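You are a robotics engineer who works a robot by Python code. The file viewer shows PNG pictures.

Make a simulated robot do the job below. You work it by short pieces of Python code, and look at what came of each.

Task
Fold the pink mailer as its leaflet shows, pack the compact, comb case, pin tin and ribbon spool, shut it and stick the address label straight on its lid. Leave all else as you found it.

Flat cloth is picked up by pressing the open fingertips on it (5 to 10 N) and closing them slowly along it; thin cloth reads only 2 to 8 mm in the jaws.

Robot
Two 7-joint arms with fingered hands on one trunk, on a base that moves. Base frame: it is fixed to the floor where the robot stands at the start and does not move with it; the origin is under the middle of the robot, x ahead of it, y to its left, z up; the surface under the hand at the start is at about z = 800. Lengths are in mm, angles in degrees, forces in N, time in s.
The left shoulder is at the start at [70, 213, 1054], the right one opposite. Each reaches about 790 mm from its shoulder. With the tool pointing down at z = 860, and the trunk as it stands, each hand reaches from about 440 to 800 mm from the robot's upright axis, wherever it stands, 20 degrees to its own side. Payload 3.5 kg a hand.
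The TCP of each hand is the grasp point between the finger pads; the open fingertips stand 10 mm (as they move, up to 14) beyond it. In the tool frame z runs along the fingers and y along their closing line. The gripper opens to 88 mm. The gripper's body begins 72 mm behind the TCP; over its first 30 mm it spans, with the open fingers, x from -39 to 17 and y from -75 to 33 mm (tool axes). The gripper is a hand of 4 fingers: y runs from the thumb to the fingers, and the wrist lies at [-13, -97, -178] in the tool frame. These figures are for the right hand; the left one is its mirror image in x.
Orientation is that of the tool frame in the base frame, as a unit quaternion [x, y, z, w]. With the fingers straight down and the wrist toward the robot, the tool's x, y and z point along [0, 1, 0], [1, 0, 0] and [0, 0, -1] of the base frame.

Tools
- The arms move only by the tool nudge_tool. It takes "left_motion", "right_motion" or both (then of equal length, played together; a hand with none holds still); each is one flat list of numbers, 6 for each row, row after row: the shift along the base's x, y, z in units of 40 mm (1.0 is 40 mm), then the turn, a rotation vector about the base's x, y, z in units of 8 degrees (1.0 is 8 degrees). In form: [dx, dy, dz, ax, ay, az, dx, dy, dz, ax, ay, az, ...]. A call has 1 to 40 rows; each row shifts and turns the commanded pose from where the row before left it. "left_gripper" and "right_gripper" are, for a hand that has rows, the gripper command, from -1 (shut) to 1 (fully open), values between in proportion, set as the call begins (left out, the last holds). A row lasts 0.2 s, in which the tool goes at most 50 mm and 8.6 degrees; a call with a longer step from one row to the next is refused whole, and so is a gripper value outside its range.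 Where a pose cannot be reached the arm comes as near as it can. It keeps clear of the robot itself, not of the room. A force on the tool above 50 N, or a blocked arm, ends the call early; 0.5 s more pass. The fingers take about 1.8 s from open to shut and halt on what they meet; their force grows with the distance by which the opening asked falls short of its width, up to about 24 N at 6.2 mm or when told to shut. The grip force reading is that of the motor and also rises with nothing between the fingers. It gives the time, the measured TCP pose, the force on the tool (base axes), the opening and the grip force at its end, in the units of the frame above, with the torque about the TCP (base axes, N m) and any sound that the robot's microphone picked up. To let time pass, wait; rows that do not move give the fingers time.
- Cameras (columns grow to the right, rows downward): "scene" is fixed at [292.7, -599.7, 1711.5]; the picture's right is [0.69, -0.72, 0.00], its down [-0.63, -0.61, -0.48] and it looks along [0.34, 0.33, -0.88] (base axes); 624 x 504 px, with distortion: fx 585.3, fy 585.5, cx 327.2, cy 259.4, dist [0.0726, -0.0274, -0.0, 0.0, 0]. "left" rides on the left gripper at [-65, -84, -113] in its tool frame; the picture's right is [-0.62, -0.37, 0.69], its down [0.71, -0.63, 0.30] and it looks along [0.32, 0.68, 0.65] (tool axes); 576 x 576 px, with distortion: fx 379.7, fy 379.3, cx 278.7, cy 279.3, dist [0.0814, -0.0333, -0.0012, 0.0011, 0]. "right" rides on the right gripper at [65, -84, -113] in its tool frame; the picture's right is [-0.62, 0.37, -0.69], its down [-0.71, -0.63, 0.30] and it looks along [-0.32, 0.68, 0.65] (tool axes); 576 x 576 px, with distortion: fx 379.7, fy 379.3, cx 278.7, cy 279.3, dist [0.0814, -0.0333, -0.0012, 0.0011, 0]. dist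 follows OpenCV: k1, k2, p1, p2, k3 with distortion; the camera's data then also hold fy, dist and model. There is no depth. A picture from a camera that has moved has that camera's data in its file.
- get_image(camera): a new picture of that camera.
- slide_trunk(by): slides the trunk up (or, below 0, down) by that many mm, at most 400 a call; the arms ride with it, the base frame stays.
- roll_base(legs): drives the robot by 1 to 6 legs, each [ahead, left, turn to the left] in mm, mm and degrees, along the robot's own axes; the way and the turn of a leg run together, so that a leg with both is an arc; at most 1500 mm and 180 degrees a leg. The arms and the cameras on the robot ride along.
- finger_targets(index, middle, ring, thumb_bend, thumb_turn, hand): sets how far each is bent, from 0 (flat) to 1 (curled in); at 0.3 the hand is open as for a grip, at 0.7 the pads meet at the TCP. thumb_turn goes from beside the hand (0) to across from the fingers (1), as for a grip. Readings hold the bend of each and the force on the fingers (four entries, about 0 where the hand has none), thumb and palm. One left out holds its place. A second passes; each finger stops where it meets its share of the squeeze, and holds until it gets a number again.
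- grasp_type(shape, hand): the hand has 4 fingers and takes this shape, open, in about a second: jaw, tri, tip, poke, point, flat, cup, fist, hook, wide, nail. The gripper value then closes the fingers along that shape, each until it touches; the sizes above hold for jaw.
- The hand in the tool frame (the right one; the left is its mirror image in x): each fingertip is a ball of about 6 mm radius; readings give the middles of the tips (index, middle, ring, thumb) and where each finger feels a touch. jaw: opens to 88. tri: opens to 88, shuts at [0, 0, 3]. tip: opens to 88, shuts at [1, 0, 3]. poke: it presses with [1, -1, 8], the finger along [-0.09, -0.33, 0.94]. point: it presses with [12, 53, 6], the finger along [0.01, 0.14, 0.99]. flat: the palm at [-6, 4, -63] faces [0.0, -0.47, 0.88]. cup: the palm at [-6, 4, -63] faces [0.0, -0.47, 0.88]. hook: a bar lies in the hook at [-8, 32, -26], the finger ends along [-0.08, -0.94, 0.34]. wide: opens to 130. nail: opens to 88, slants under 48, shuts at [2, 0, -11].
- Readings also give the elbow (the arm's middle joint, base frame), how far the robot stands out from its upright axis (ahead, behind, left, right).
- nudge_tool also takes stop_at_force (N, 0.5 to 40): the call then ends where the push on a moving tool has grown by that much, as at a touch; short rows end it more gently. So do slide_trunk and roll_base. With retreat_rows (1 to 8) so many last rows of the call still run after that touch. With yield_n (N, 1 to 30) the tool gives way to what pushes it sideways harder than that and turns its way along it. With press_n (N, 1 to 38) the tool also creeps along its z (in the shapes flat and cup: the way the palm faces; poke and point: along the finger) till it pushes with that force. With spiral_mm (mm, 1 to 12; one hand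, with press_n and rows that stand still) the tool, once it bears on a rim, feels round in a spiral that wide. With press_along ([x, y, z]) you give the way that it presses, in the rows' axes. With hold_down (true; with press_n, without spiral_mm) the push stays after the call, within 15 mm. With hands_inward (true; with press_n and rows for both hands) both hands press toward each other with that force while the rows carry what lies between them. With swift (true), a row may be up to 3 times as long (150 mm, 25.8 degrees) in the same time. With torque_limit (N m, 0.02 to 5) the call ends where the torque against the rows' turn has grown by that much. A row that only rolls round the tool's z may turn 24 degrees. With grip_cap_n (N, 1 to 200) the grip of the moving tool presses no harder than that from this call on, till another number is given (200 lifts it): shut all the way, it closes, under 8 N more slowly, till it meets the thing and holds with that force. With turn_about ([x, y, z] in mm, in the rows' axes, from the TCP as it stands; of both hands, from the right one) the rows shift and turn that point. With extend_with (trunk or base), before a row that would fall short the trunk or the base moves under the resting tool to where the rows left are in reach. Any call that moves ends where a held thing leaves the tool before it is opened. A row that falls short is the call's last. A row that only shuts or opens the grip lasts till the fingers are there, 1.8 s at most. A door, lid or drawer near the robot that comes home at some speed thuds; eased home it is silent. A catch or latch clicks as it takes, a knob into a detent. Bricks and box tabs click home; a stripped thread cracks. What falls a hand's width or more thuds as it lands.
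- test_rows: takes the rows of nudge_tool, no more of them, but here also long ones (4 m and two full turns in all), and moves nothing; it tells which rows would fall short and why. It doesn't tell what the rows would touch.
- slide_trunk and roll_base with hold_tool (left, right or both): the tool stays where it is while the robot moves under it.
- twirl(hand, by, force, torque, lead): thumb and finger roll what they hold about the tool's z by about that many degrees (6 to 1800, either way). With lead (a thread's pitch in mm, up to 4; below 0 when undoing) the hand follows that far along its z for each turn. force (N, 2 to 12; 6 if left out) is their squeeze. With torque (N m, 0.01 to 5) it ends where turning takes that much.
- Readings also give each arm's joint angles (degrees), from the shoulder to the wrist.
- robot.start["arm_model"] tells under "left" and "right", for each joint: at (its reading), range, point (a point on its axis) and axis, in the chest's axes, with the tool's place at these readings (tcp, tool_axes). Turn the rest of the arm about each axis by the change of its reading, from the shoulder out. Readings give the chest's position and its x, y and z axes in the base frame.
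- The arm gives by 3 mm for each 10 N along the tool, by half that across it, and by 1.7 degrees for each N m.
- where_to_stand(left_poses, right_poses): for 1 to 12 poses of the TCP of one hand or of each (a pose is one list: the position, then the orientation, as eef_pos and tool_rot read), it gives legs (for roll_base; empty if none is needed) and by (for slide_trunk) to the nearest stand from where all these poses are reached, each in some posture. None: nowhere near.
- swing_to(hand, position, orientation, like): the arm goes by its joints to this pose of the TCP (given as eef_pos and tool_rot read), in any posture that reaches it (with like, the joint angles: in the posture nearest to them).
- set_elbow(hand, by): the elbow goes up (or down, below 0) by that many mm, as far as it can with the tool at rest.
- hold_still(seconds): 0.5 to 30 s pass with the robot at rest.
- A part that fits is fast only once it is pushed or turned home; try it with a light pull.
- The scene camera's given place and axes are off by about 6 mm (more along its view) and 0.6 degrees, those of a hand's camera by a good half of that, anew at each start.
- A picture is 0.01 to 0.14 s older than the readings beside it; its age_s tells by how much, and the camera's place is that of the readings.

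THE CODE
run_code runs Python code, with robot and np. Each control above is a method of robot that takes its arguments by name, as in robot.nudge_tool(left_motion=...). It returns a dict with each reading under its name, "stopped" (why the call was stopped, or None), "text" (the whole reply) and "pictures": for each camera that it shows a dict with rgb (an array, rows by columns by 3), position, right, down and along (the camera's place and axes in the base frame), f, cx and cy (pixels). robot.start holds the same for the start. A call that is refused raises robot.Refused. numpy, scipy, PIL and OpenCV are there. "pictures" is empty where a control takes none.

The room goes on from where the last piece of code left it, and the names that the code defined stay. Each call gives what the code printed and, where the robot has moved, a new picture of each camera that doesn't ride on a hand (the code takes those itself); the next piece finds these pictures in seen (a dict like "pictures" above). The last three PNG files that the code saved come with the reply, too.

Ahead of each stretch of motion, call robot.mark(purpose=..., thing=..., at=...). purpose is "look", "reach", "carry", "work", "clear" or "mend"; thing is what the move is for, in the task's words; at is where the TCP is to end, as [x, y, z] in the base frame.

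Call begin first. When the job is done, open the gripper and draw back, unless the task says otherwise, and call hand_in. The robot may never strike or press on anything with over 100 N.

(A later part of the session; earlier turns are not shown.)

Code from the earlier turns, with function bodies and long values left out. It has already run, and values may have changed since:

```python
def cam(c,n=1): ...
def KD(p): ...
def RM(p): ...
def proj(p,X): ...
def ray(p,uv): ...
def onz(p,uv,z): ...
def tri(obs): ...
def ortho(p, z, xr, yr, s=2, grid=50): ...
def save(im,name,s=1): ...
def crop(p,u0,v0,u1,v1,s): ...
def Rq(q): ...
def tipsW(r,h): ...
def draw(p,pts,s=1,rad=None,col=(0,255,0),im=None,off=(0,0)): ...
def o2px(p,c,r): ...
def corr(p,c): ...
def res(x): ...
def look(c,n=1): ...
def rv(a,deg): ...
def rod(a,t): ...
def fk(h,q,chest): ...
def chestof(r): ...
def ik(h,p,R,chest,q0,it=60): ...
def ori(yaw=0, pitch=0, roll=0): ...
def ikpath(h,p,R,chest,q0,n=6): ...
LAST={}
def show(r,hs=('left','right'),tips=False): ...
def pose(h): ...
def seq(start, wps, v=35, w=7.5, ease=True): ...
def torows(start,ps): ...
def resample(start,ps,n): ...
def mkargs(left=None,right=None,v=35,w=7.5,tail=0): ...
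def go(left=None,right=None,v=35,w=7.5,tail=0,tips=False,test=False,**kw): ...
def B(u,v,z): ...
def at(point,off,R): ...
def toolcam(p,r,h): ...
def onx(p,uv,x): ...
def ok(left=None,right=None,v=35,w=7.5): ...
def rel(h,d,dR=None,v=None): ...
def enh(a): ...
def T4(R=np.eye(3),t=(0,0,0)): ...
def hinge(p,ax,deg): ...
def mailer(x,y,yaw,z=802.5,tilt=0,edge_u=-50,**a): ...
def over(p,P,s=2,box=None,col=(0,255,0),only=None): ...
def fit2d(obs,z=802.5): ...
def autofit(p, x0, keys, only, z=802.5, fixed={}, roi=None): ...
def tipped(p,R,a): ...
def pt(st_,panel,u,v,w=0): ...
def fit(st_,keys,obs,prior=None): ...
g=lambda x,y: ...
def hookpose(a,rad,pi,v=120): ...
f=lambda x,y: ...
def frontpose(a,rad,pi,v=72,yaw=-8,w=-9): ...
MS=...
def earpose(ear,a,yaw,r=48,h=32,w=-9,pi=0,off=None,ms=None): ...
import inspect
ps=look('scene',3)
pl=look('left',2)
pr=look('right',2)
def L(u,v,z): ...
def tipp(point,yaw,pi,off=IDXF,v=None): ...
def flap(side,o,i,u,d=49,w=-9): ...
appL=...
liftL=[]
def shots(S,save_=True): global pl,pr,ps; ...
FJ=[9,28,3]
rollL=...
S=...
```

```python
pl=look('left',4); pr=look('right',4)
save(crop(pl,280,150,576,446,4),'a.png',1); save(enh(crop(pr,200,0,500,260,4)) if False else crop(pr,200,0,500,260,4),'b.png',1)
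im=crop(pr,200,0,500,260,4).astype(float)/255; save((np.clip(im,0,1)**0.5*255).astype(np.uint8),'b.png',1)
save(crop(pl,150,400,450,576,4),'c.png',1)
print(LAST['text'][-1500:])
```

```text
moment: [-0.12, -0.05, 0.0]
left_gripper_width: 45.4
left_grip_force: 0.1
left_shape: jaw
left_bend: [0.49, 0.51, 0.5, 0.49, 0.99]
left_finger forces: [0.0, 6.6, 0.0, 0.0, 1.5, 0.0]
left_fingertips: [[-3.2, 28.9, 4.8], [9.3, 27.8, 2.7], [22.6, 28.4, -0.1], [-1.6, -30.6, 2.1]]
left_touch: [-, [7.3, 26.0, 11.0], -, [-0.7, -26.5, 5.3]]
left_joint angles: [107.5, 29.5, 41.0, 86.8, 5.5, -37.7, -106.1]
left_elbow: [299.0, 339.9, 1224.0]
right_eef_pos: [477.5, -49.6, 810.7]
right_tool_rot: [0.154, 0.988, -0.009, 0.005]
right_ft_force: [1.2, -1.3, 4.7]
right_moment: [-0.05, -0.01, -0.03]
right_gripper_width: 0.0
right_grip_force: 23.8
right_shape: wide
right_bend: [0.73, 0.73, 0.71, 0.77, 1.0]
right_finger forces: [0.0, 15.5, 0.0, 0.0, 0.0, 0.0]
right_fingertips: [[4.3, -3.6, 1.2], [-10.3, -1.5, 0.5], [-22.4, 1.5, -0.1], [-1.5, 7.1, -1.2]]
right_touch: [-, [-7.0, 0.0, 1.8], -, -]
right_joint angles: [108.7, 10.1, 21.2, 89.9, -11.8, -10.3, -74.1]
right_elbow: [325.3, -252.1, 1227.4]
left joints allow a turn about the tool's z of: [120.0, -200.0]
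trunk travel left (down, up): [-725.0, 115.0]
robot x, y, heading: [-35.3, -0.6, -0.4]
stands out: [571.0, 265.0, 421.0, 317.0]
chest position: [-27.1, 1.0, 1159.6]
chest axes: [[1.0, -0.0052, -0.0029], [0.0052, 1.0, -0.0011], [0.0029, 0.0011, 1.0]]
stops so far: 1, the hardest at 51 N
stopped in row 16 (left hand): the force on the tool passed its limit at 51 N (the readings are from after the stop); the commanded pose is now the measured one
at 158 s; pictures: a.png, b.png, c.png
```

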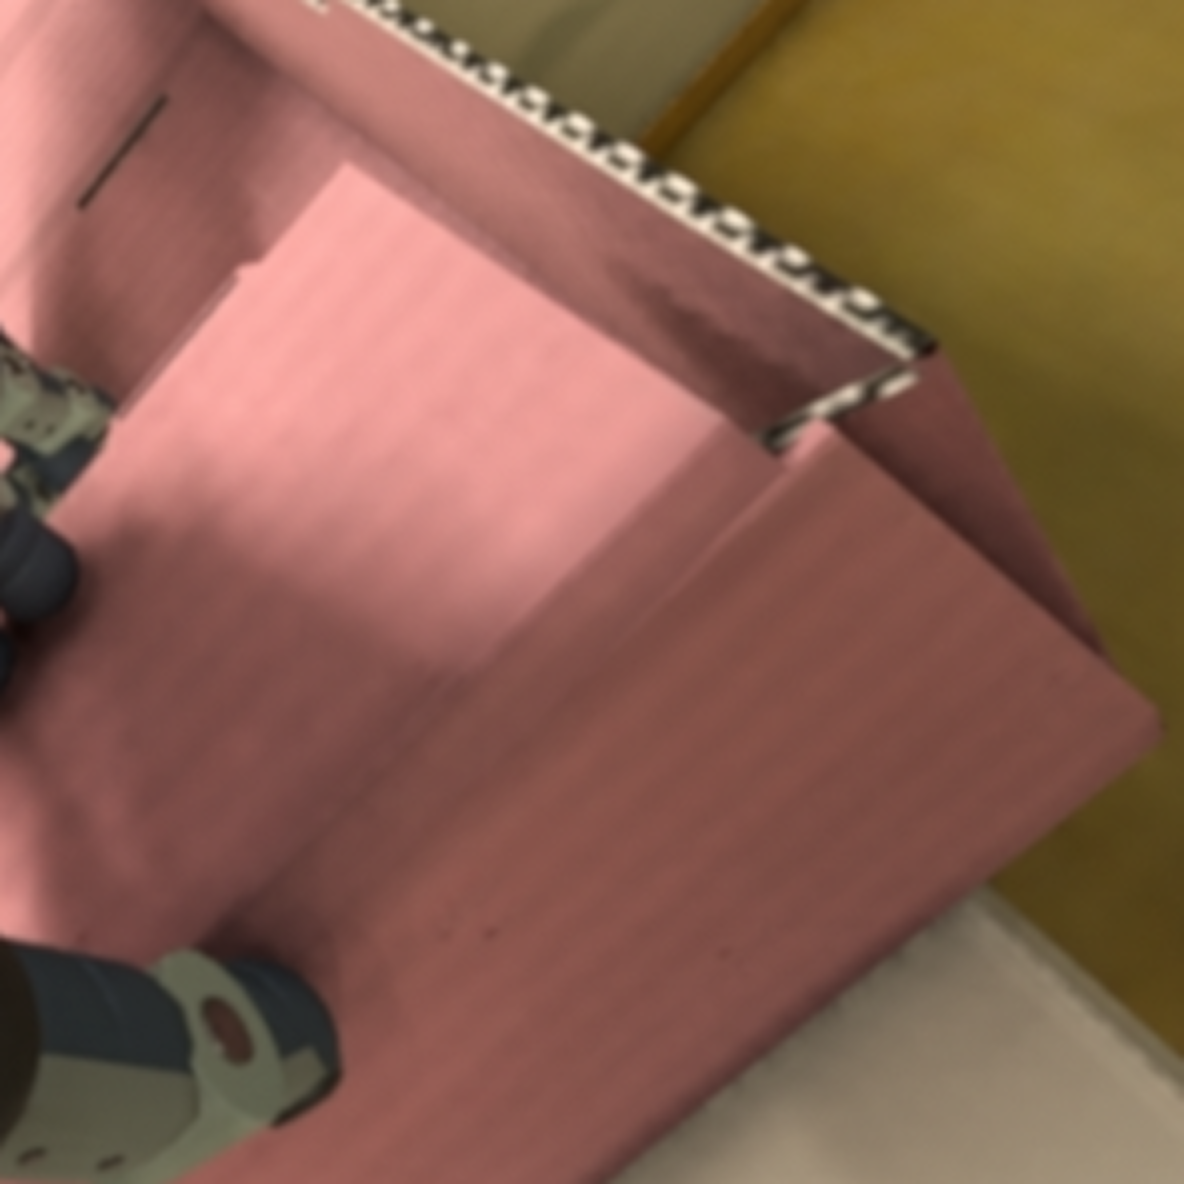

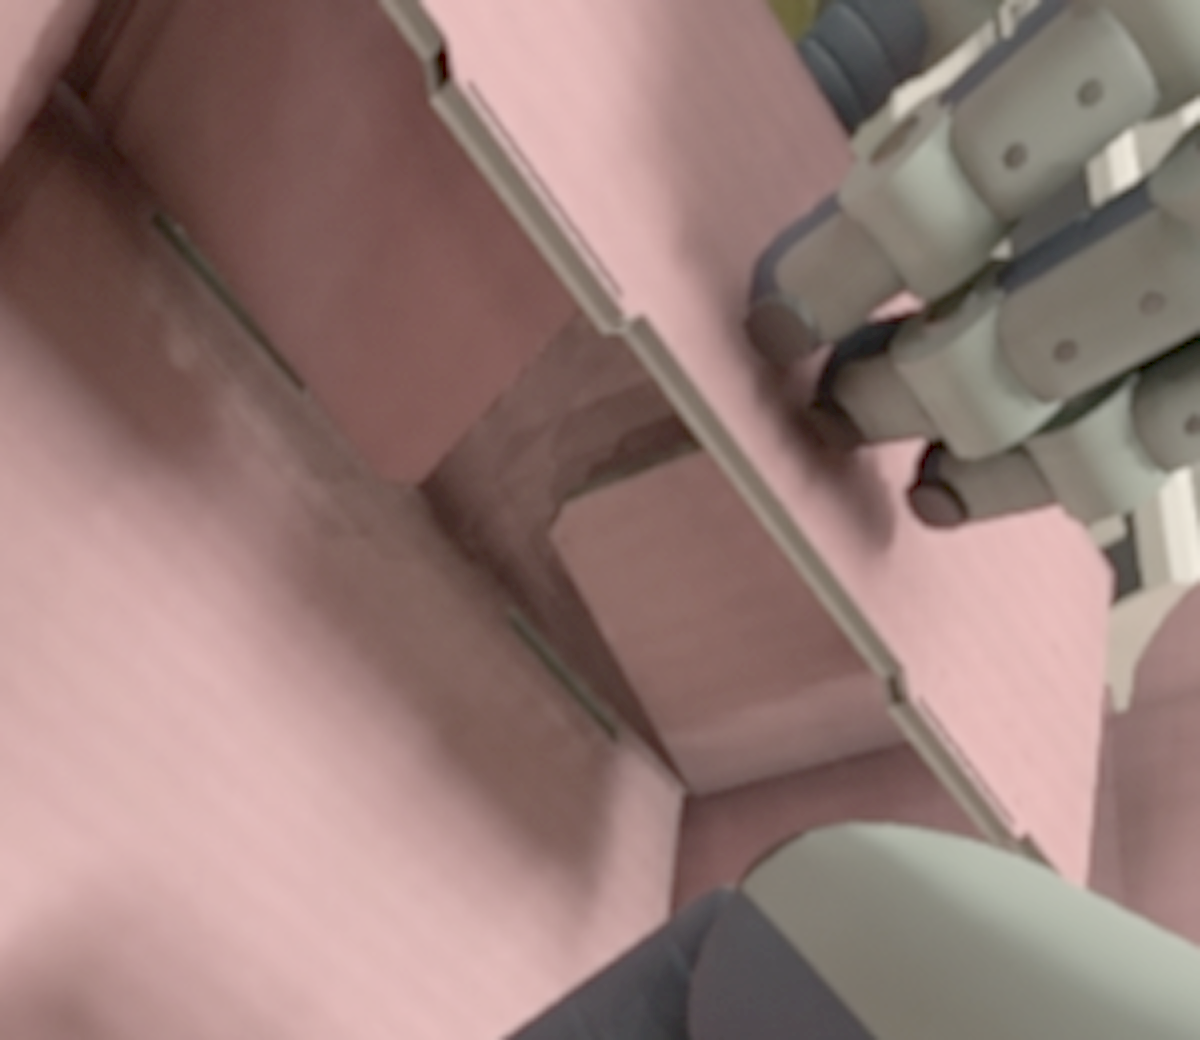

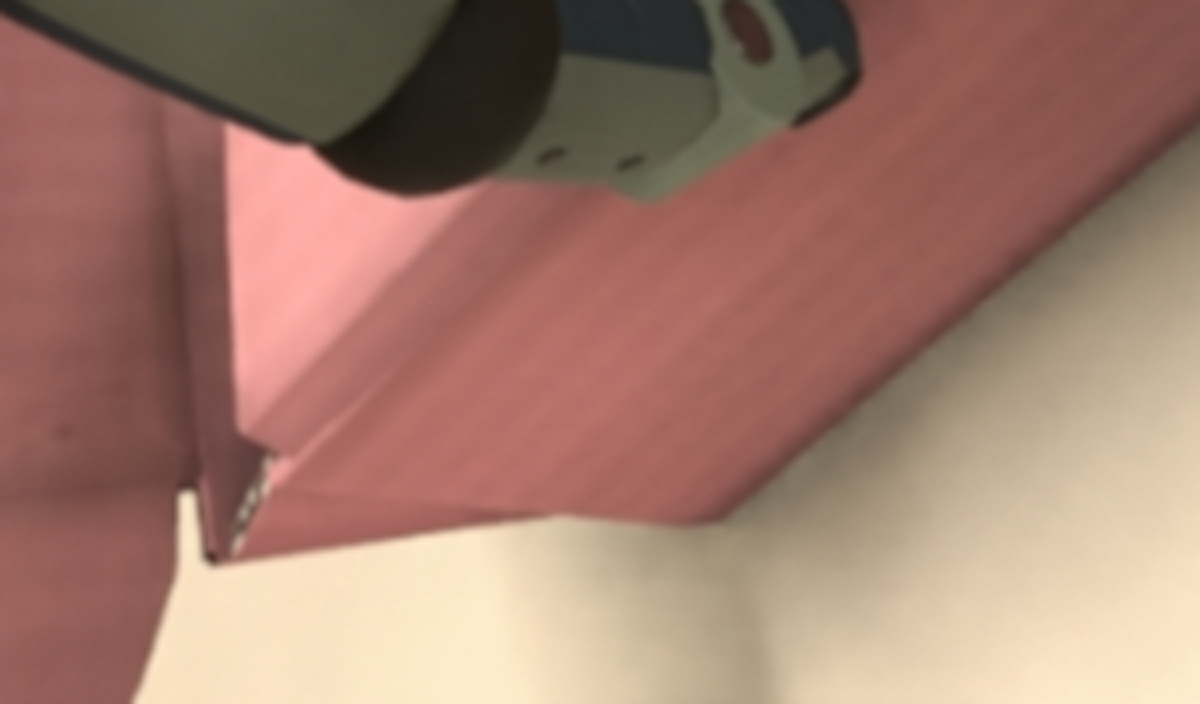

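```python
src=inspect.getsource(mailer).replace("St=O@hinge([0,s*182,0],[s,0,0],g('i'+n)/2); I=St@hinge([0,s*189,0],[s,0,0],g('i'+n)/2)","St=O@hinge([0,s*182,0],[s,0,0],g('i'+n)/2+g('s'+n)); I=St@hinge([0,s*189,0],[s,0,0],g('i'+n)/2-g('s'+n))")
exec(src); MAILER_SRC=src
c4=lambda u0,v0,s=4:(lambda a,b:(u0+a/s-.5+.5/s,v0+b/s-.5+.5/s))
A=c4(280,150); Cc=c4(150,400); Bb=c4(200,0)
ps=look('scene',3)
obs=[('iL',(-68,256,-3),pl,A(347,162)),('iL',(-71,189,-3),pl,A(722,415)),('oL',(-75,182,-3),pl,A(828,425)),('oL',(-75,114,-3),pl,A(1160,715)),('front',(-142,114,0),pl,A(912,357)),
('oL',(75,182,-3),pl,Cc(278,485)),('iL',(71,189,-3),pl,Cc(238,430)),('oL',(75,114,-3),pl,Cc(722,517)),('back',(142,114,0),pl,Cc(215,560)),
('feL',(-82,182.5),pr,Bb(418,485)),('beL',(78,178),pr,Bb(550,535)),('floor',(74,114),pr,Bb(685,793)),('iL',(-25,256,-3),pr,Bb(640,320)),('iL',(25,256,-3),pr,Bb(900,668)),
('iL',(68,256,-3),ps,f(545,572)),('dL',(258,163),ps,f(416,184)),('dR',(258,-163),ps,f(908,650)),('iR',(68,-256),ps,f(997,1093)),('iR',(-68,-256),ps,f(738,1301)),('feL',(-139,114),pl,A(900,372))]
S=dict(MS); S.update(oL=95,iL=95,feL=100,beL=100,f=88,b=78,sL=0)
S=fit(S,['x','y','yaw','b','lid','f','feL','beL','oL','iL','sL'],obs)
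P,M=mailer(**S)
save(over(pl,P,4,(280,150,576,446)),'a.png',1); save(over(pr,P,4,(200,0,500,260)),'b.png',1); save(over(pl,P,4,(150,400,450,576)),'c.png',1)
Wi=np.linalg.inv(M['floor'])
for n in ['feL','beL','oL','iL']: print(n,(np.c_[P[n],np.ones(len(P[n]))]@Wi.T)[:,:3].round(1).tolist())
print((np.c_[tipsW(LAST,'left'),np.ones(4)]@Wi.T)[:,:3].round(1))
```

```text
{'x': 475.3, 'y': -7.1, 'yaw': -3.2, 'tilt': 0, 'b': 77.8, 'lid': -3.4, 'f': 83.8, 'feL': 111.5, 'beL': 102.3, 'oL': 93.7, 'iL': 95.4, 'sL': -76.8} res [0.4 1.5 1.5 0.7 1.1 2.9 4.5 3.6 2.2 3.6 1.1 1.6 3.  1.9 1.3 0.3 1.4 0.7 2.2 0.8]
feL [[-74.3, 114.0, 3.0], [-15.2, 90.5, 10.4], [-11.5, 88.9, 14.8], [-16.0, 88.9, 56.6], [-40.1, 97.9, 66.6], [-81.0, 114.0, 64.6]]
beL [[74.6, 114.0, 2.9], [13.7, 100.4, 17.1], [10.3, 99.4, 22.0], [19.2, 99.4, 63.0], [45.2, 104.6, 70.2], [87.7, 114.0, 63.5]]
oL [[-75.0, 114.0, 0.0], [-75.0, 109.6, 67.9], [75.0, 109.6, 67.9], [75.0, 114.0, 0.0]]
iL [[-71.0, 112.6, 74.2], [-68.0, 46.5, 63.6], [-53.0, 46.5, 63.6], [-52.0, 43.5, 63.1], [-26.0, 43.5, 63.1], [-25.0, 46.5, 63.6], [25.0, 46.5, 63.6], [26.0, 43.5, 63.1], [52.0, 43.5, 63.1], [53.0, 46.5, 63.6], [68.0, 46.5, 63.6], [71.0, 112.6, 74.2]]
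[[-10.6  59.9  74.8]
 [  1.9  60.9  76.9]
 [ 15.2  60.3  79.9]
 [ -7.3 119.2  69.9]]
at 158 s; pictures: a.png, b.png, c.png
```

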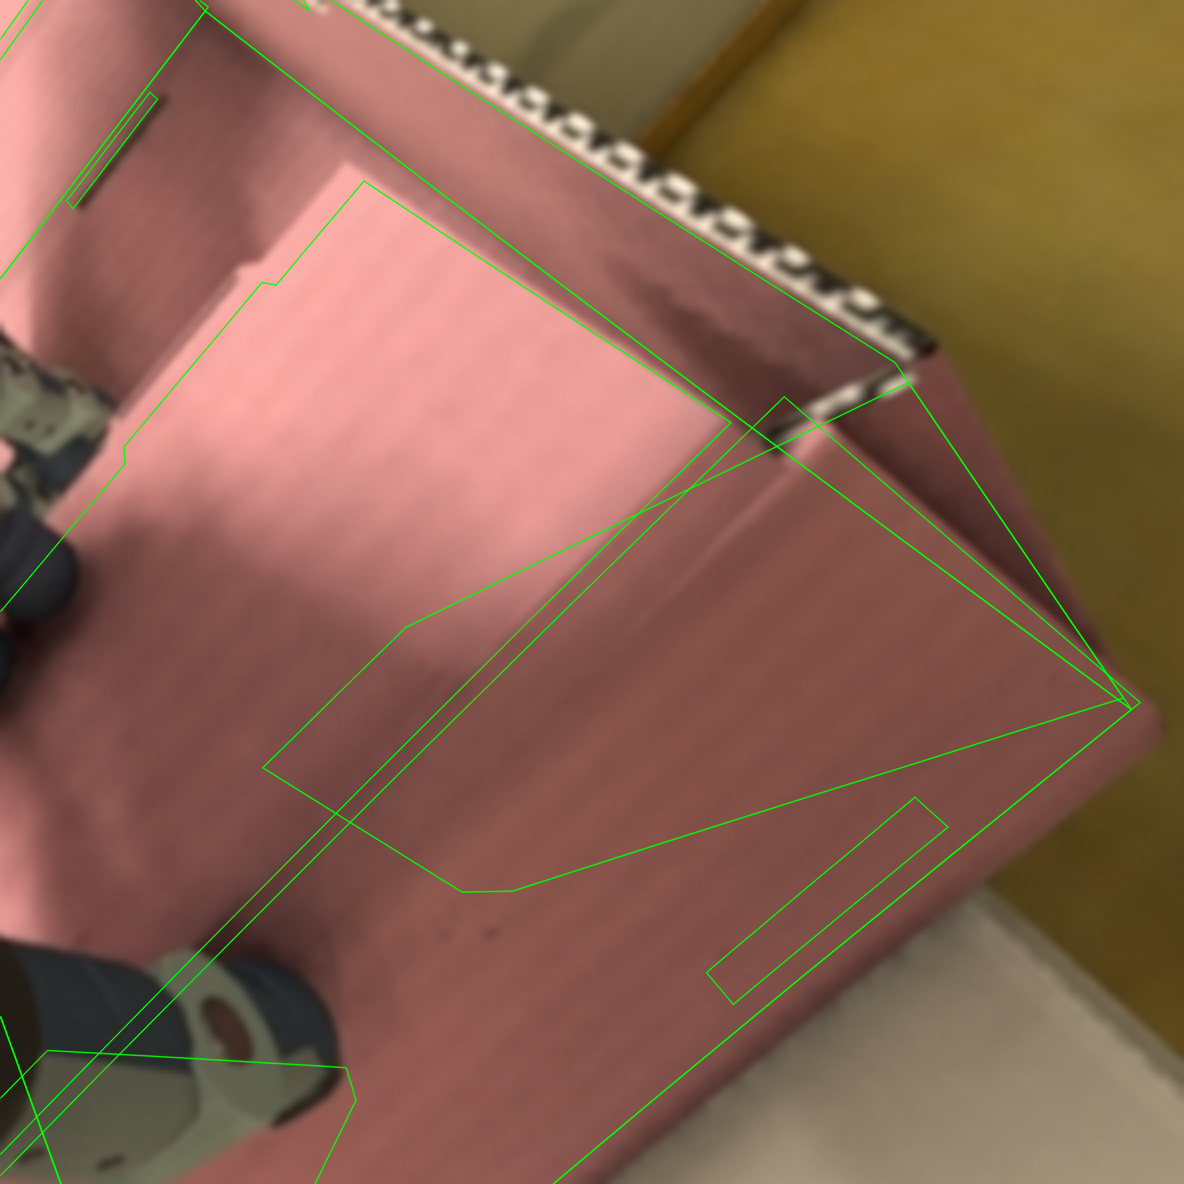

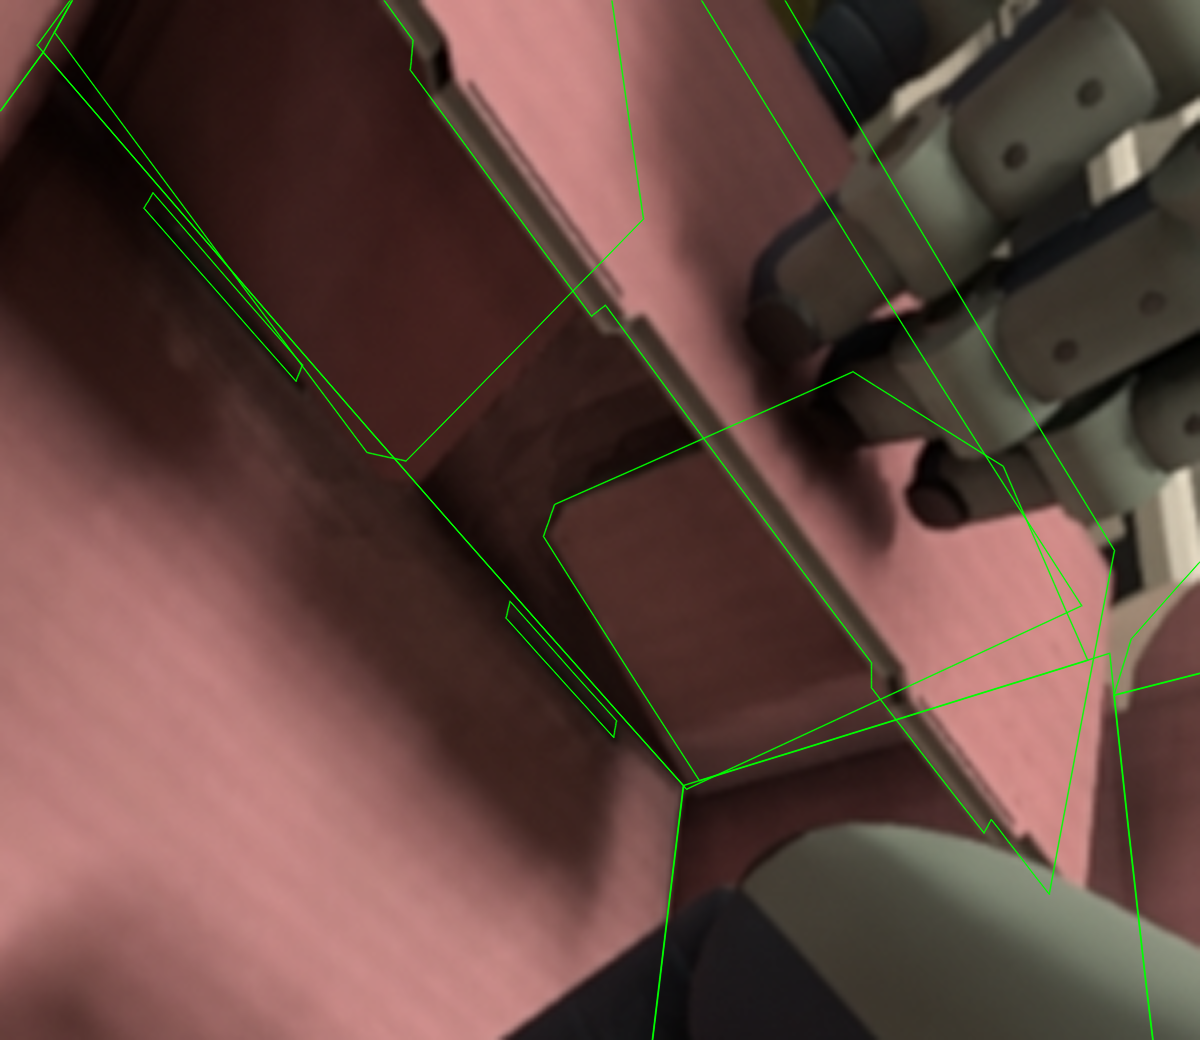

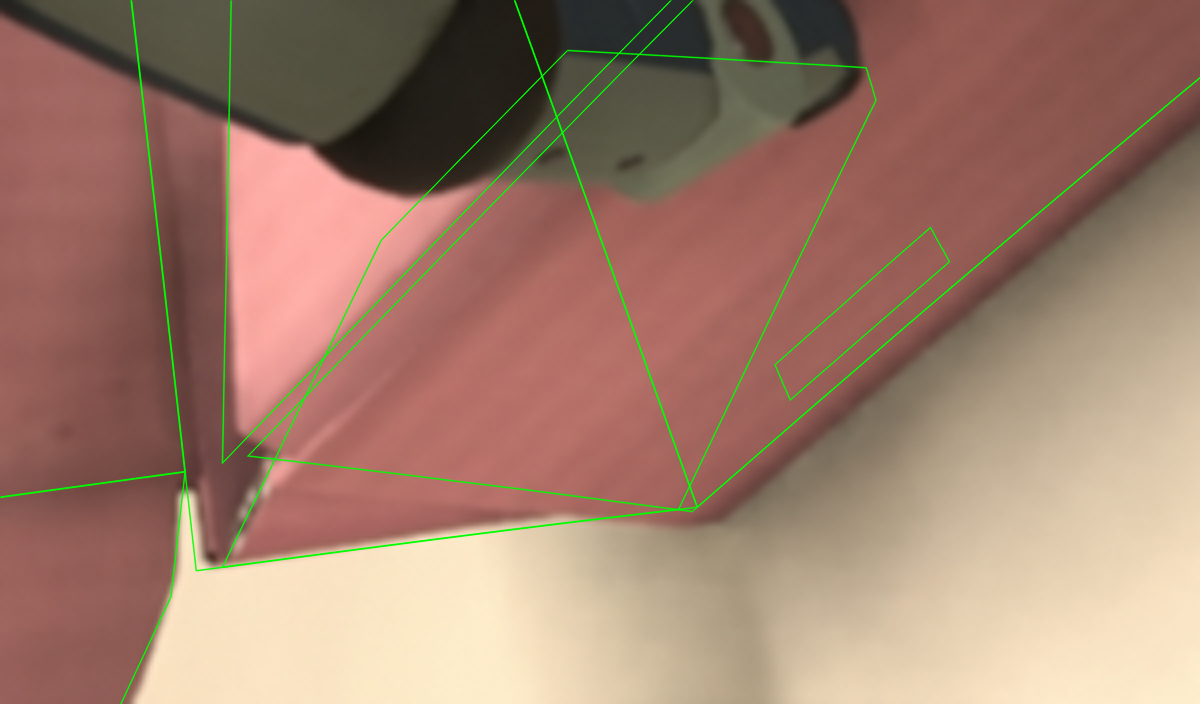

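```python
MS.update(x=475.0,y=-6.5,yaw=-3.2,b=77.8,lid=-3.4,f=83.8)
robot.mark(purpose="mend",thing="mailer floor held down",at=[477,-50,809])
r=robot.nudge_tool(right_motion=[0.0]*12,press_n=20,hold_down=True); show(r,('right',))
p,R=pose('left'); tgt=(p+np.array([0.5,9,4]),ori(-93.3,10))
robot.mark(purpose="mend",thing="left inner panel of the mailer",at=np.round(tgt[0]).tolist())
go(left=[tgt],v=5,tips=True,tail=2)
ps=look('scene',3); pl=look('left',4); pr=look('right',4)
save(crop(pl,280,150,576,446,4),'a.png',1)
im=crop(pr,200,0,500,260,4).astype(float)/255; save((np.clip(im,0,1)**0.5*255).astype(np.uint8),'b.png',1)
save(crop(pl,150,400,450,576,4),'c.png',1)
```

```text
t 158.9 stopped: None
right [478.5 -48.9 810.4] yaw/pitch/roll [72.4 -0.9 -1. ] F [-0.8, -1.5, 18.1] M [-0.06, 0.08, -0.03] w 0.0 ff [20.3, 16.9, 0.1, 0.1, 0.0, 0.0] q [108.  10.  21.  89. -12. -10. -74.]
   left_mean force : [1.06, 2.82, 6.04]
   left_touch : [None, [5.7, 27.8, 10.1], None, [0.7, -24.9, 5.7]]
   right_mean force : [-0.57, -1.35, 14.5]
   right_still pressing with : 20
   right_touch : [[5.1, -1.3, 0.8], [-7.0, 0.9, 2.2], None, None]
   right joints allow a turn about the tool's z of : [140.0, -100.0]
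   stops so far : 1, the hardest at 51 N
t 160.3 stopped: None
left [472.7  93.1 881.1] yaw/pitch/roll [-93.4   9.5  -0.2] F [0.3, -0.7, 1.6] M [-0.04, 0.01, 0.02] w 44.3 ff [0.1, 1.3, 0.0, 0.0, 0.0, 0.0] q [ 107.   32.   41.   87.    4.  -39. -106.]
   bend [0.49, 0.5, 0.49, 0.5, 1.0] tips [[-5.0, 27.2, 4.1], [10.0, 28.4, 2.6], [22.6, 28.4, -0.1], [1.0, -29.1, 2.6]] 
   W [[466.1, 65.9, 881.6], [481.0, 64.1, 883.2], [493.6, 63.8, 885.8], [475.3, 121.3, 873.7]]
right [478.4 -47.3 809.7] yaw/pitch/roll [72.4 -0.8 -1. ] F [-0.8, -0.7, 18.9] M [-0.03, 0.11, 0.01] w 0.0 ff [0.0, 0.1, 0.1, 0.0, 0.0, 0.0] q [108.  10.  21.  89. -12. -10. -74.]
   bend [0.74, 0.75, 0.71, 0.76, 1.0] tips [[4.0, -5.3, 0.1], [-7.4, -6.1, -1.4], [-22.4, 1.5, -0.1], [-0.1, 4.3, -2.2]] 
   W [[473.0, -51.1, 809.6], [483.6, -55.3, 811.3], [500.2, -52.6, 810.2], [479.8, -43.2, 811.8]]
   left_mean force : [0.08, -0.24, 1.07]
   left_touch : [None, [8.2, 27.4, 9.9], None, None]
   right_mean force : [-0.41, -1.13, 19.86]
   right_still pressing with : 20
   left joints allow a turn about the tool's z of : [130.0, -210.0]
   stops so far : 1, the hardest at 51 N
at 160 s; pictures: scene, a.png, b.png, c.png
```

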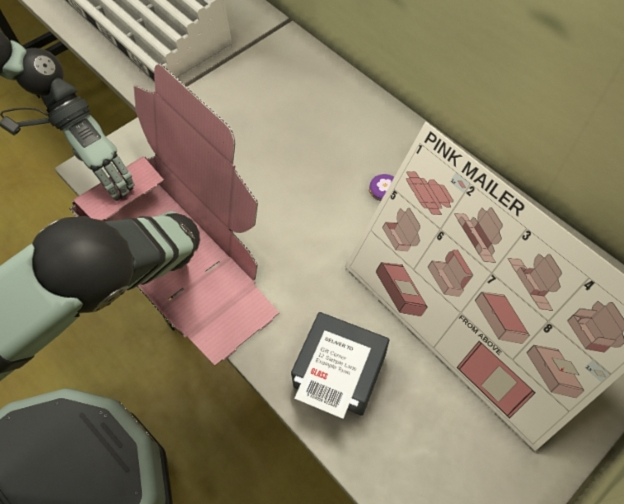

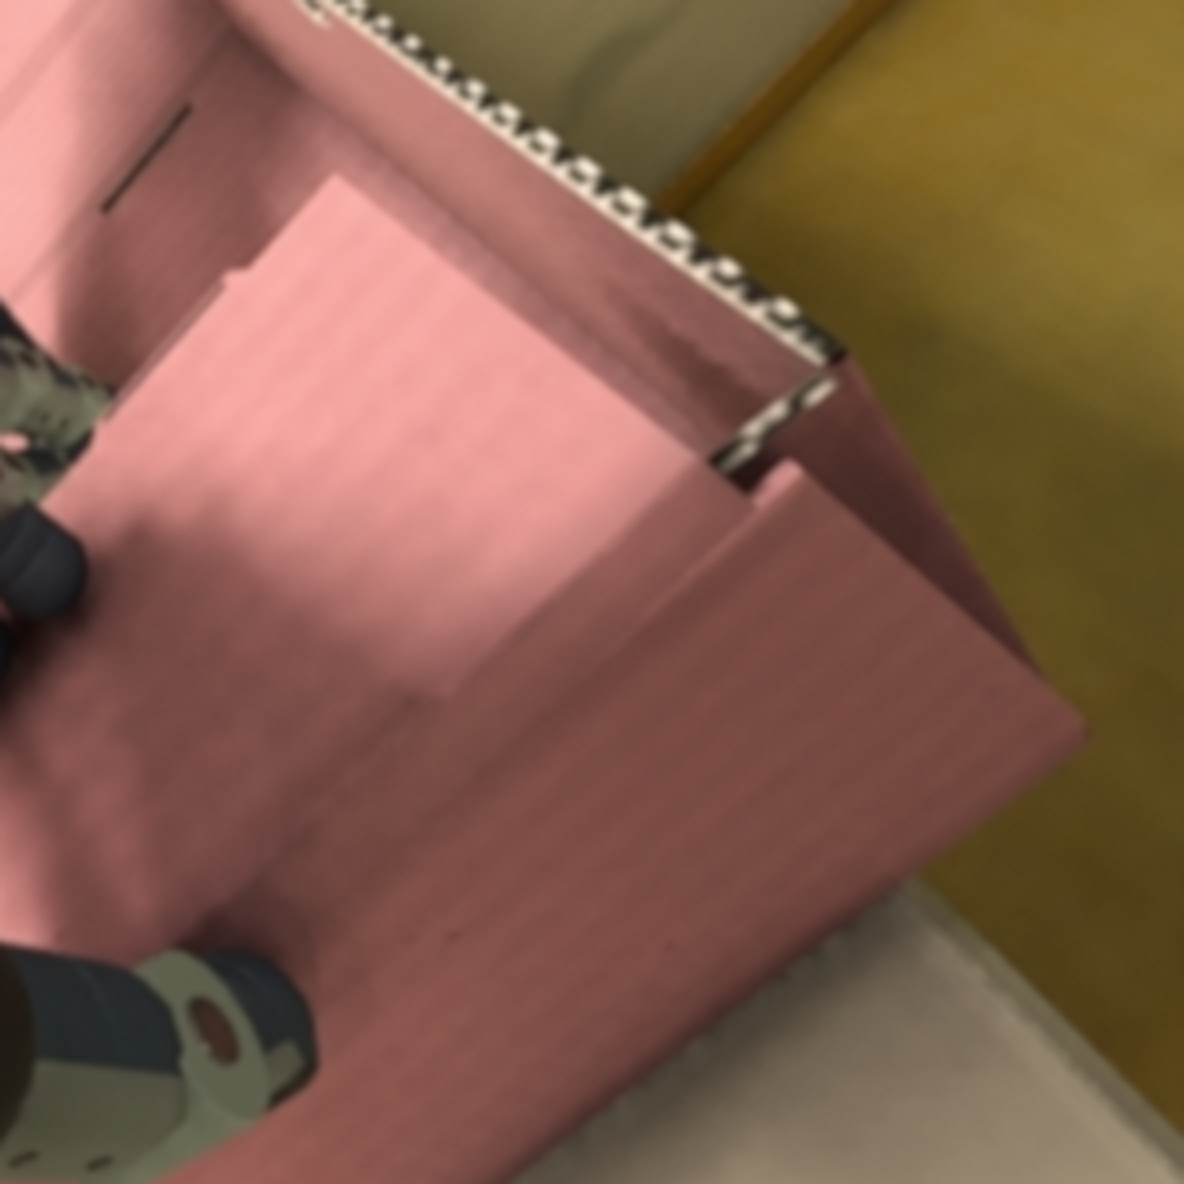

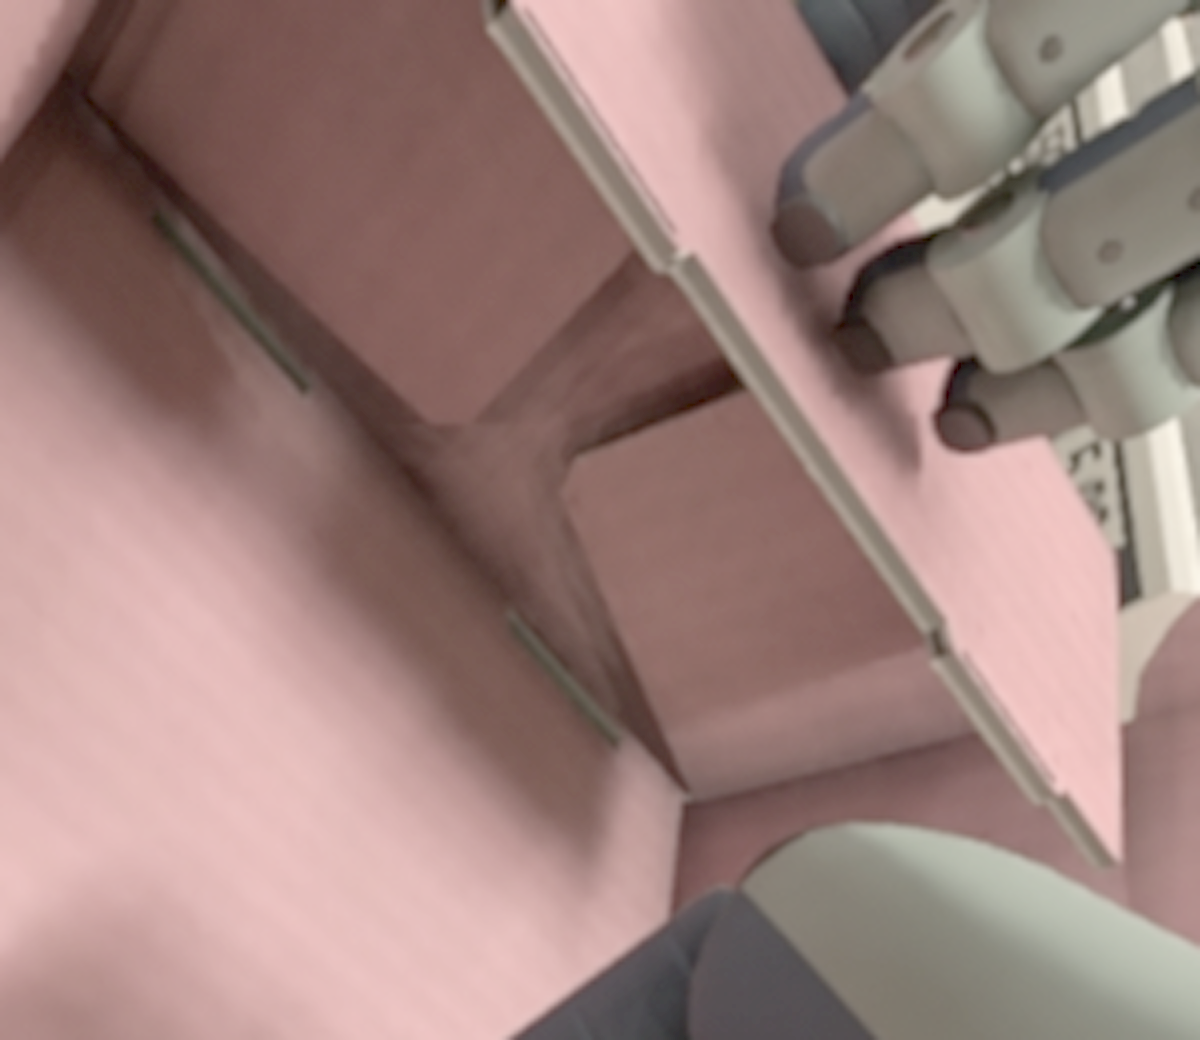

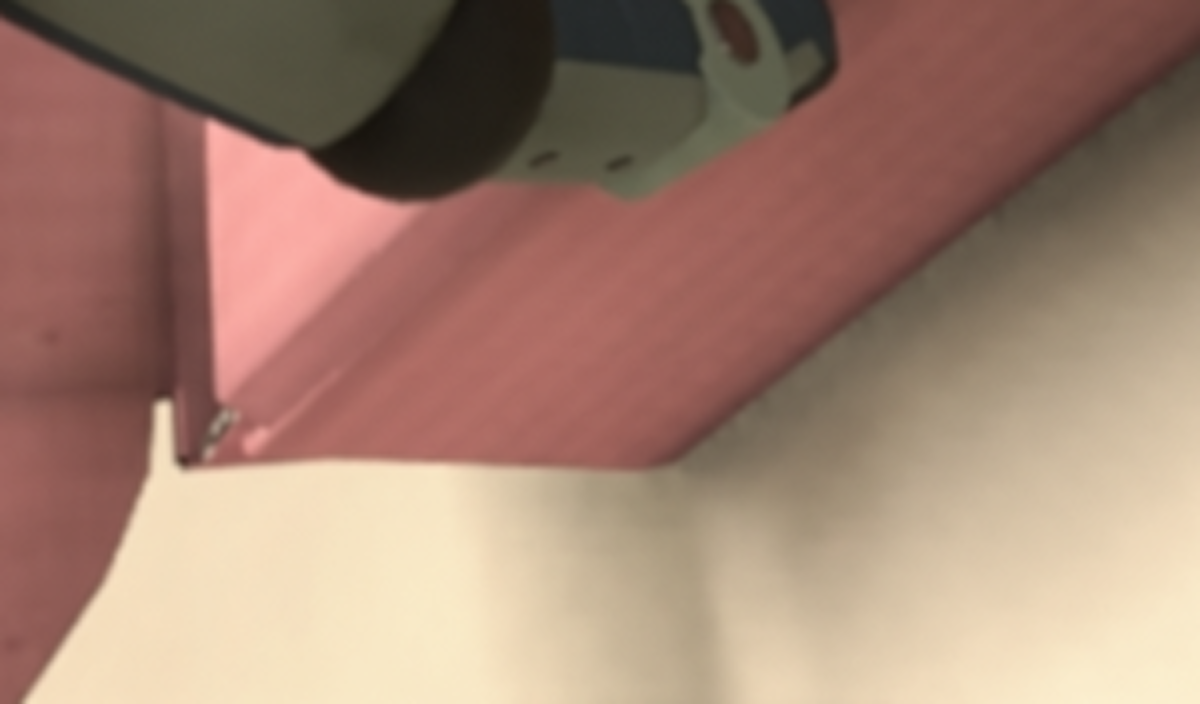

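```python
def loc(p):
    p=np.atleast_2d(np.array(p,float)); return (np.c_[p,np.ones(len(p))]@np.linalg.inv(mailer(**MS)[1]['floor']).T)[:,:3].round(1)
print(loc(tipsW(LAST,'left')))
p,R=pose('left')
path=[(p+np.array([0,-0.5,-15]),ori(-93.3,7)),(p+np.array([0,-2,-30]),ori(-93.3,4)),(p+np.array([0,-2,-39]),ori(-93.3,1))]
robot.mark(purpose="work",thing="left inner panel of the mailer",at=np.round(path[-1][0]).tolist())
go(left=path,v=4,tips=True,stop_at_force=8)
print(loc(tipsW(LAST,'left')))
def zs():
    global ps,pl,pr
    ps=look('scene',3); pl=look('left',4); pr=look('right',4)
    save(crop(pl,180,130,576,576,2.5),'a.png',1)
    im=crop(pr,200,0,500,260,4).astype(float)/255; save((np.clip(im,0,1)**0.5*255).astype(np.uint8),'b.png',1)
    save(over(ps,mailer(**MS)[0],4,(30,40,350,380),only=['floor','front','back','lid','dL','dR']),'c.png',1)
zs()
```

```text
[[-12.9  71.8  79.1]
 [  2.1  70.9  80.7]
 [ 14.7  71.3  83.3]
 [ -6.8 127.6  71.2]]
t 161.8 stopped: stopped in row 5 (left hand): the force on the tool changed by as much as was asked; the commanded pose now lies on the row's line, as far along as the tool got
left [472.8  91.9 875.2] yaw/pitch/roll [-93.3   7.8  -0. ] F [-1.1, -1.3, 5.3] M [-0.11, 0.0, -0.03] w 43.6 ff [0.0, 4.6, 0.1, 0.0, 0.0, 0.0] q [ 107.   31.   40.   87.    5.  -38. -106.]
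   bend [0.51, 0.49, 0.49, 0.5, 1.0] tips [[-4.7, 27.1, 2.6], [9.0, 28.7, 3.3], [22.6, 28.4, -0.1], [1.0, -29.1, 2.6]] 
   W [[466.5, 65.0, 876.3], [480.1, 62.5, 875.8], [493.7, 62.5, 879.2], [475.5, 120.3, 868.7]]
right [477.  -46.  809.2] yaw/pitch/roll [72.4 -0.7 -0.9] F [-0.3, 2.3, 19.7] M [-0.04, 0.1, 0.02] w 0.0 ff [19.3, 0.1, 0.9, 0.0, 0.1, 0.0] q [108.  10.  21.  89. -12. -10. -74.]
   bend [0.74, 0.74, 0.71, 0.76, 1.0] tips [[3.7, -7.1, -1.0], [-9.2, -4.7, -0.6], [-22.4, 1.5, -0.1], [-2.5, 6.5, -1.1]] 
   W [[471.3, -51.6, 810.2], [484.3, -53.3, 810.0], [498.8, -51.3, 809.6], [481.3, -40.5, 810.3]]
   left_touch : [None, [8.9, 28.4, 9.7], None, None]
   right_still pressing with : 20
   right_touch : [[5.9, -5.1, 3.2], None, [-19.0, 2.2, 6.5], None]
   left joints allow a turn about the tool's z of : [130.0, -200.0]
   stops so far : 1, the hardest at 51 N
   stopped in row 5 (left hand) : the force on the tool changed by as much as was asked; the commanded pose now lies on the row's line, as far along as the tool got
[[-12.5  70.9  73.8]
 [  1.2  69.2  73.3]
 [ 14.8  69.9  76.7]
 [ -6.6 126.6  66.2]]
at 162 s; pictures: scene, a.png, b.png, c.png
```

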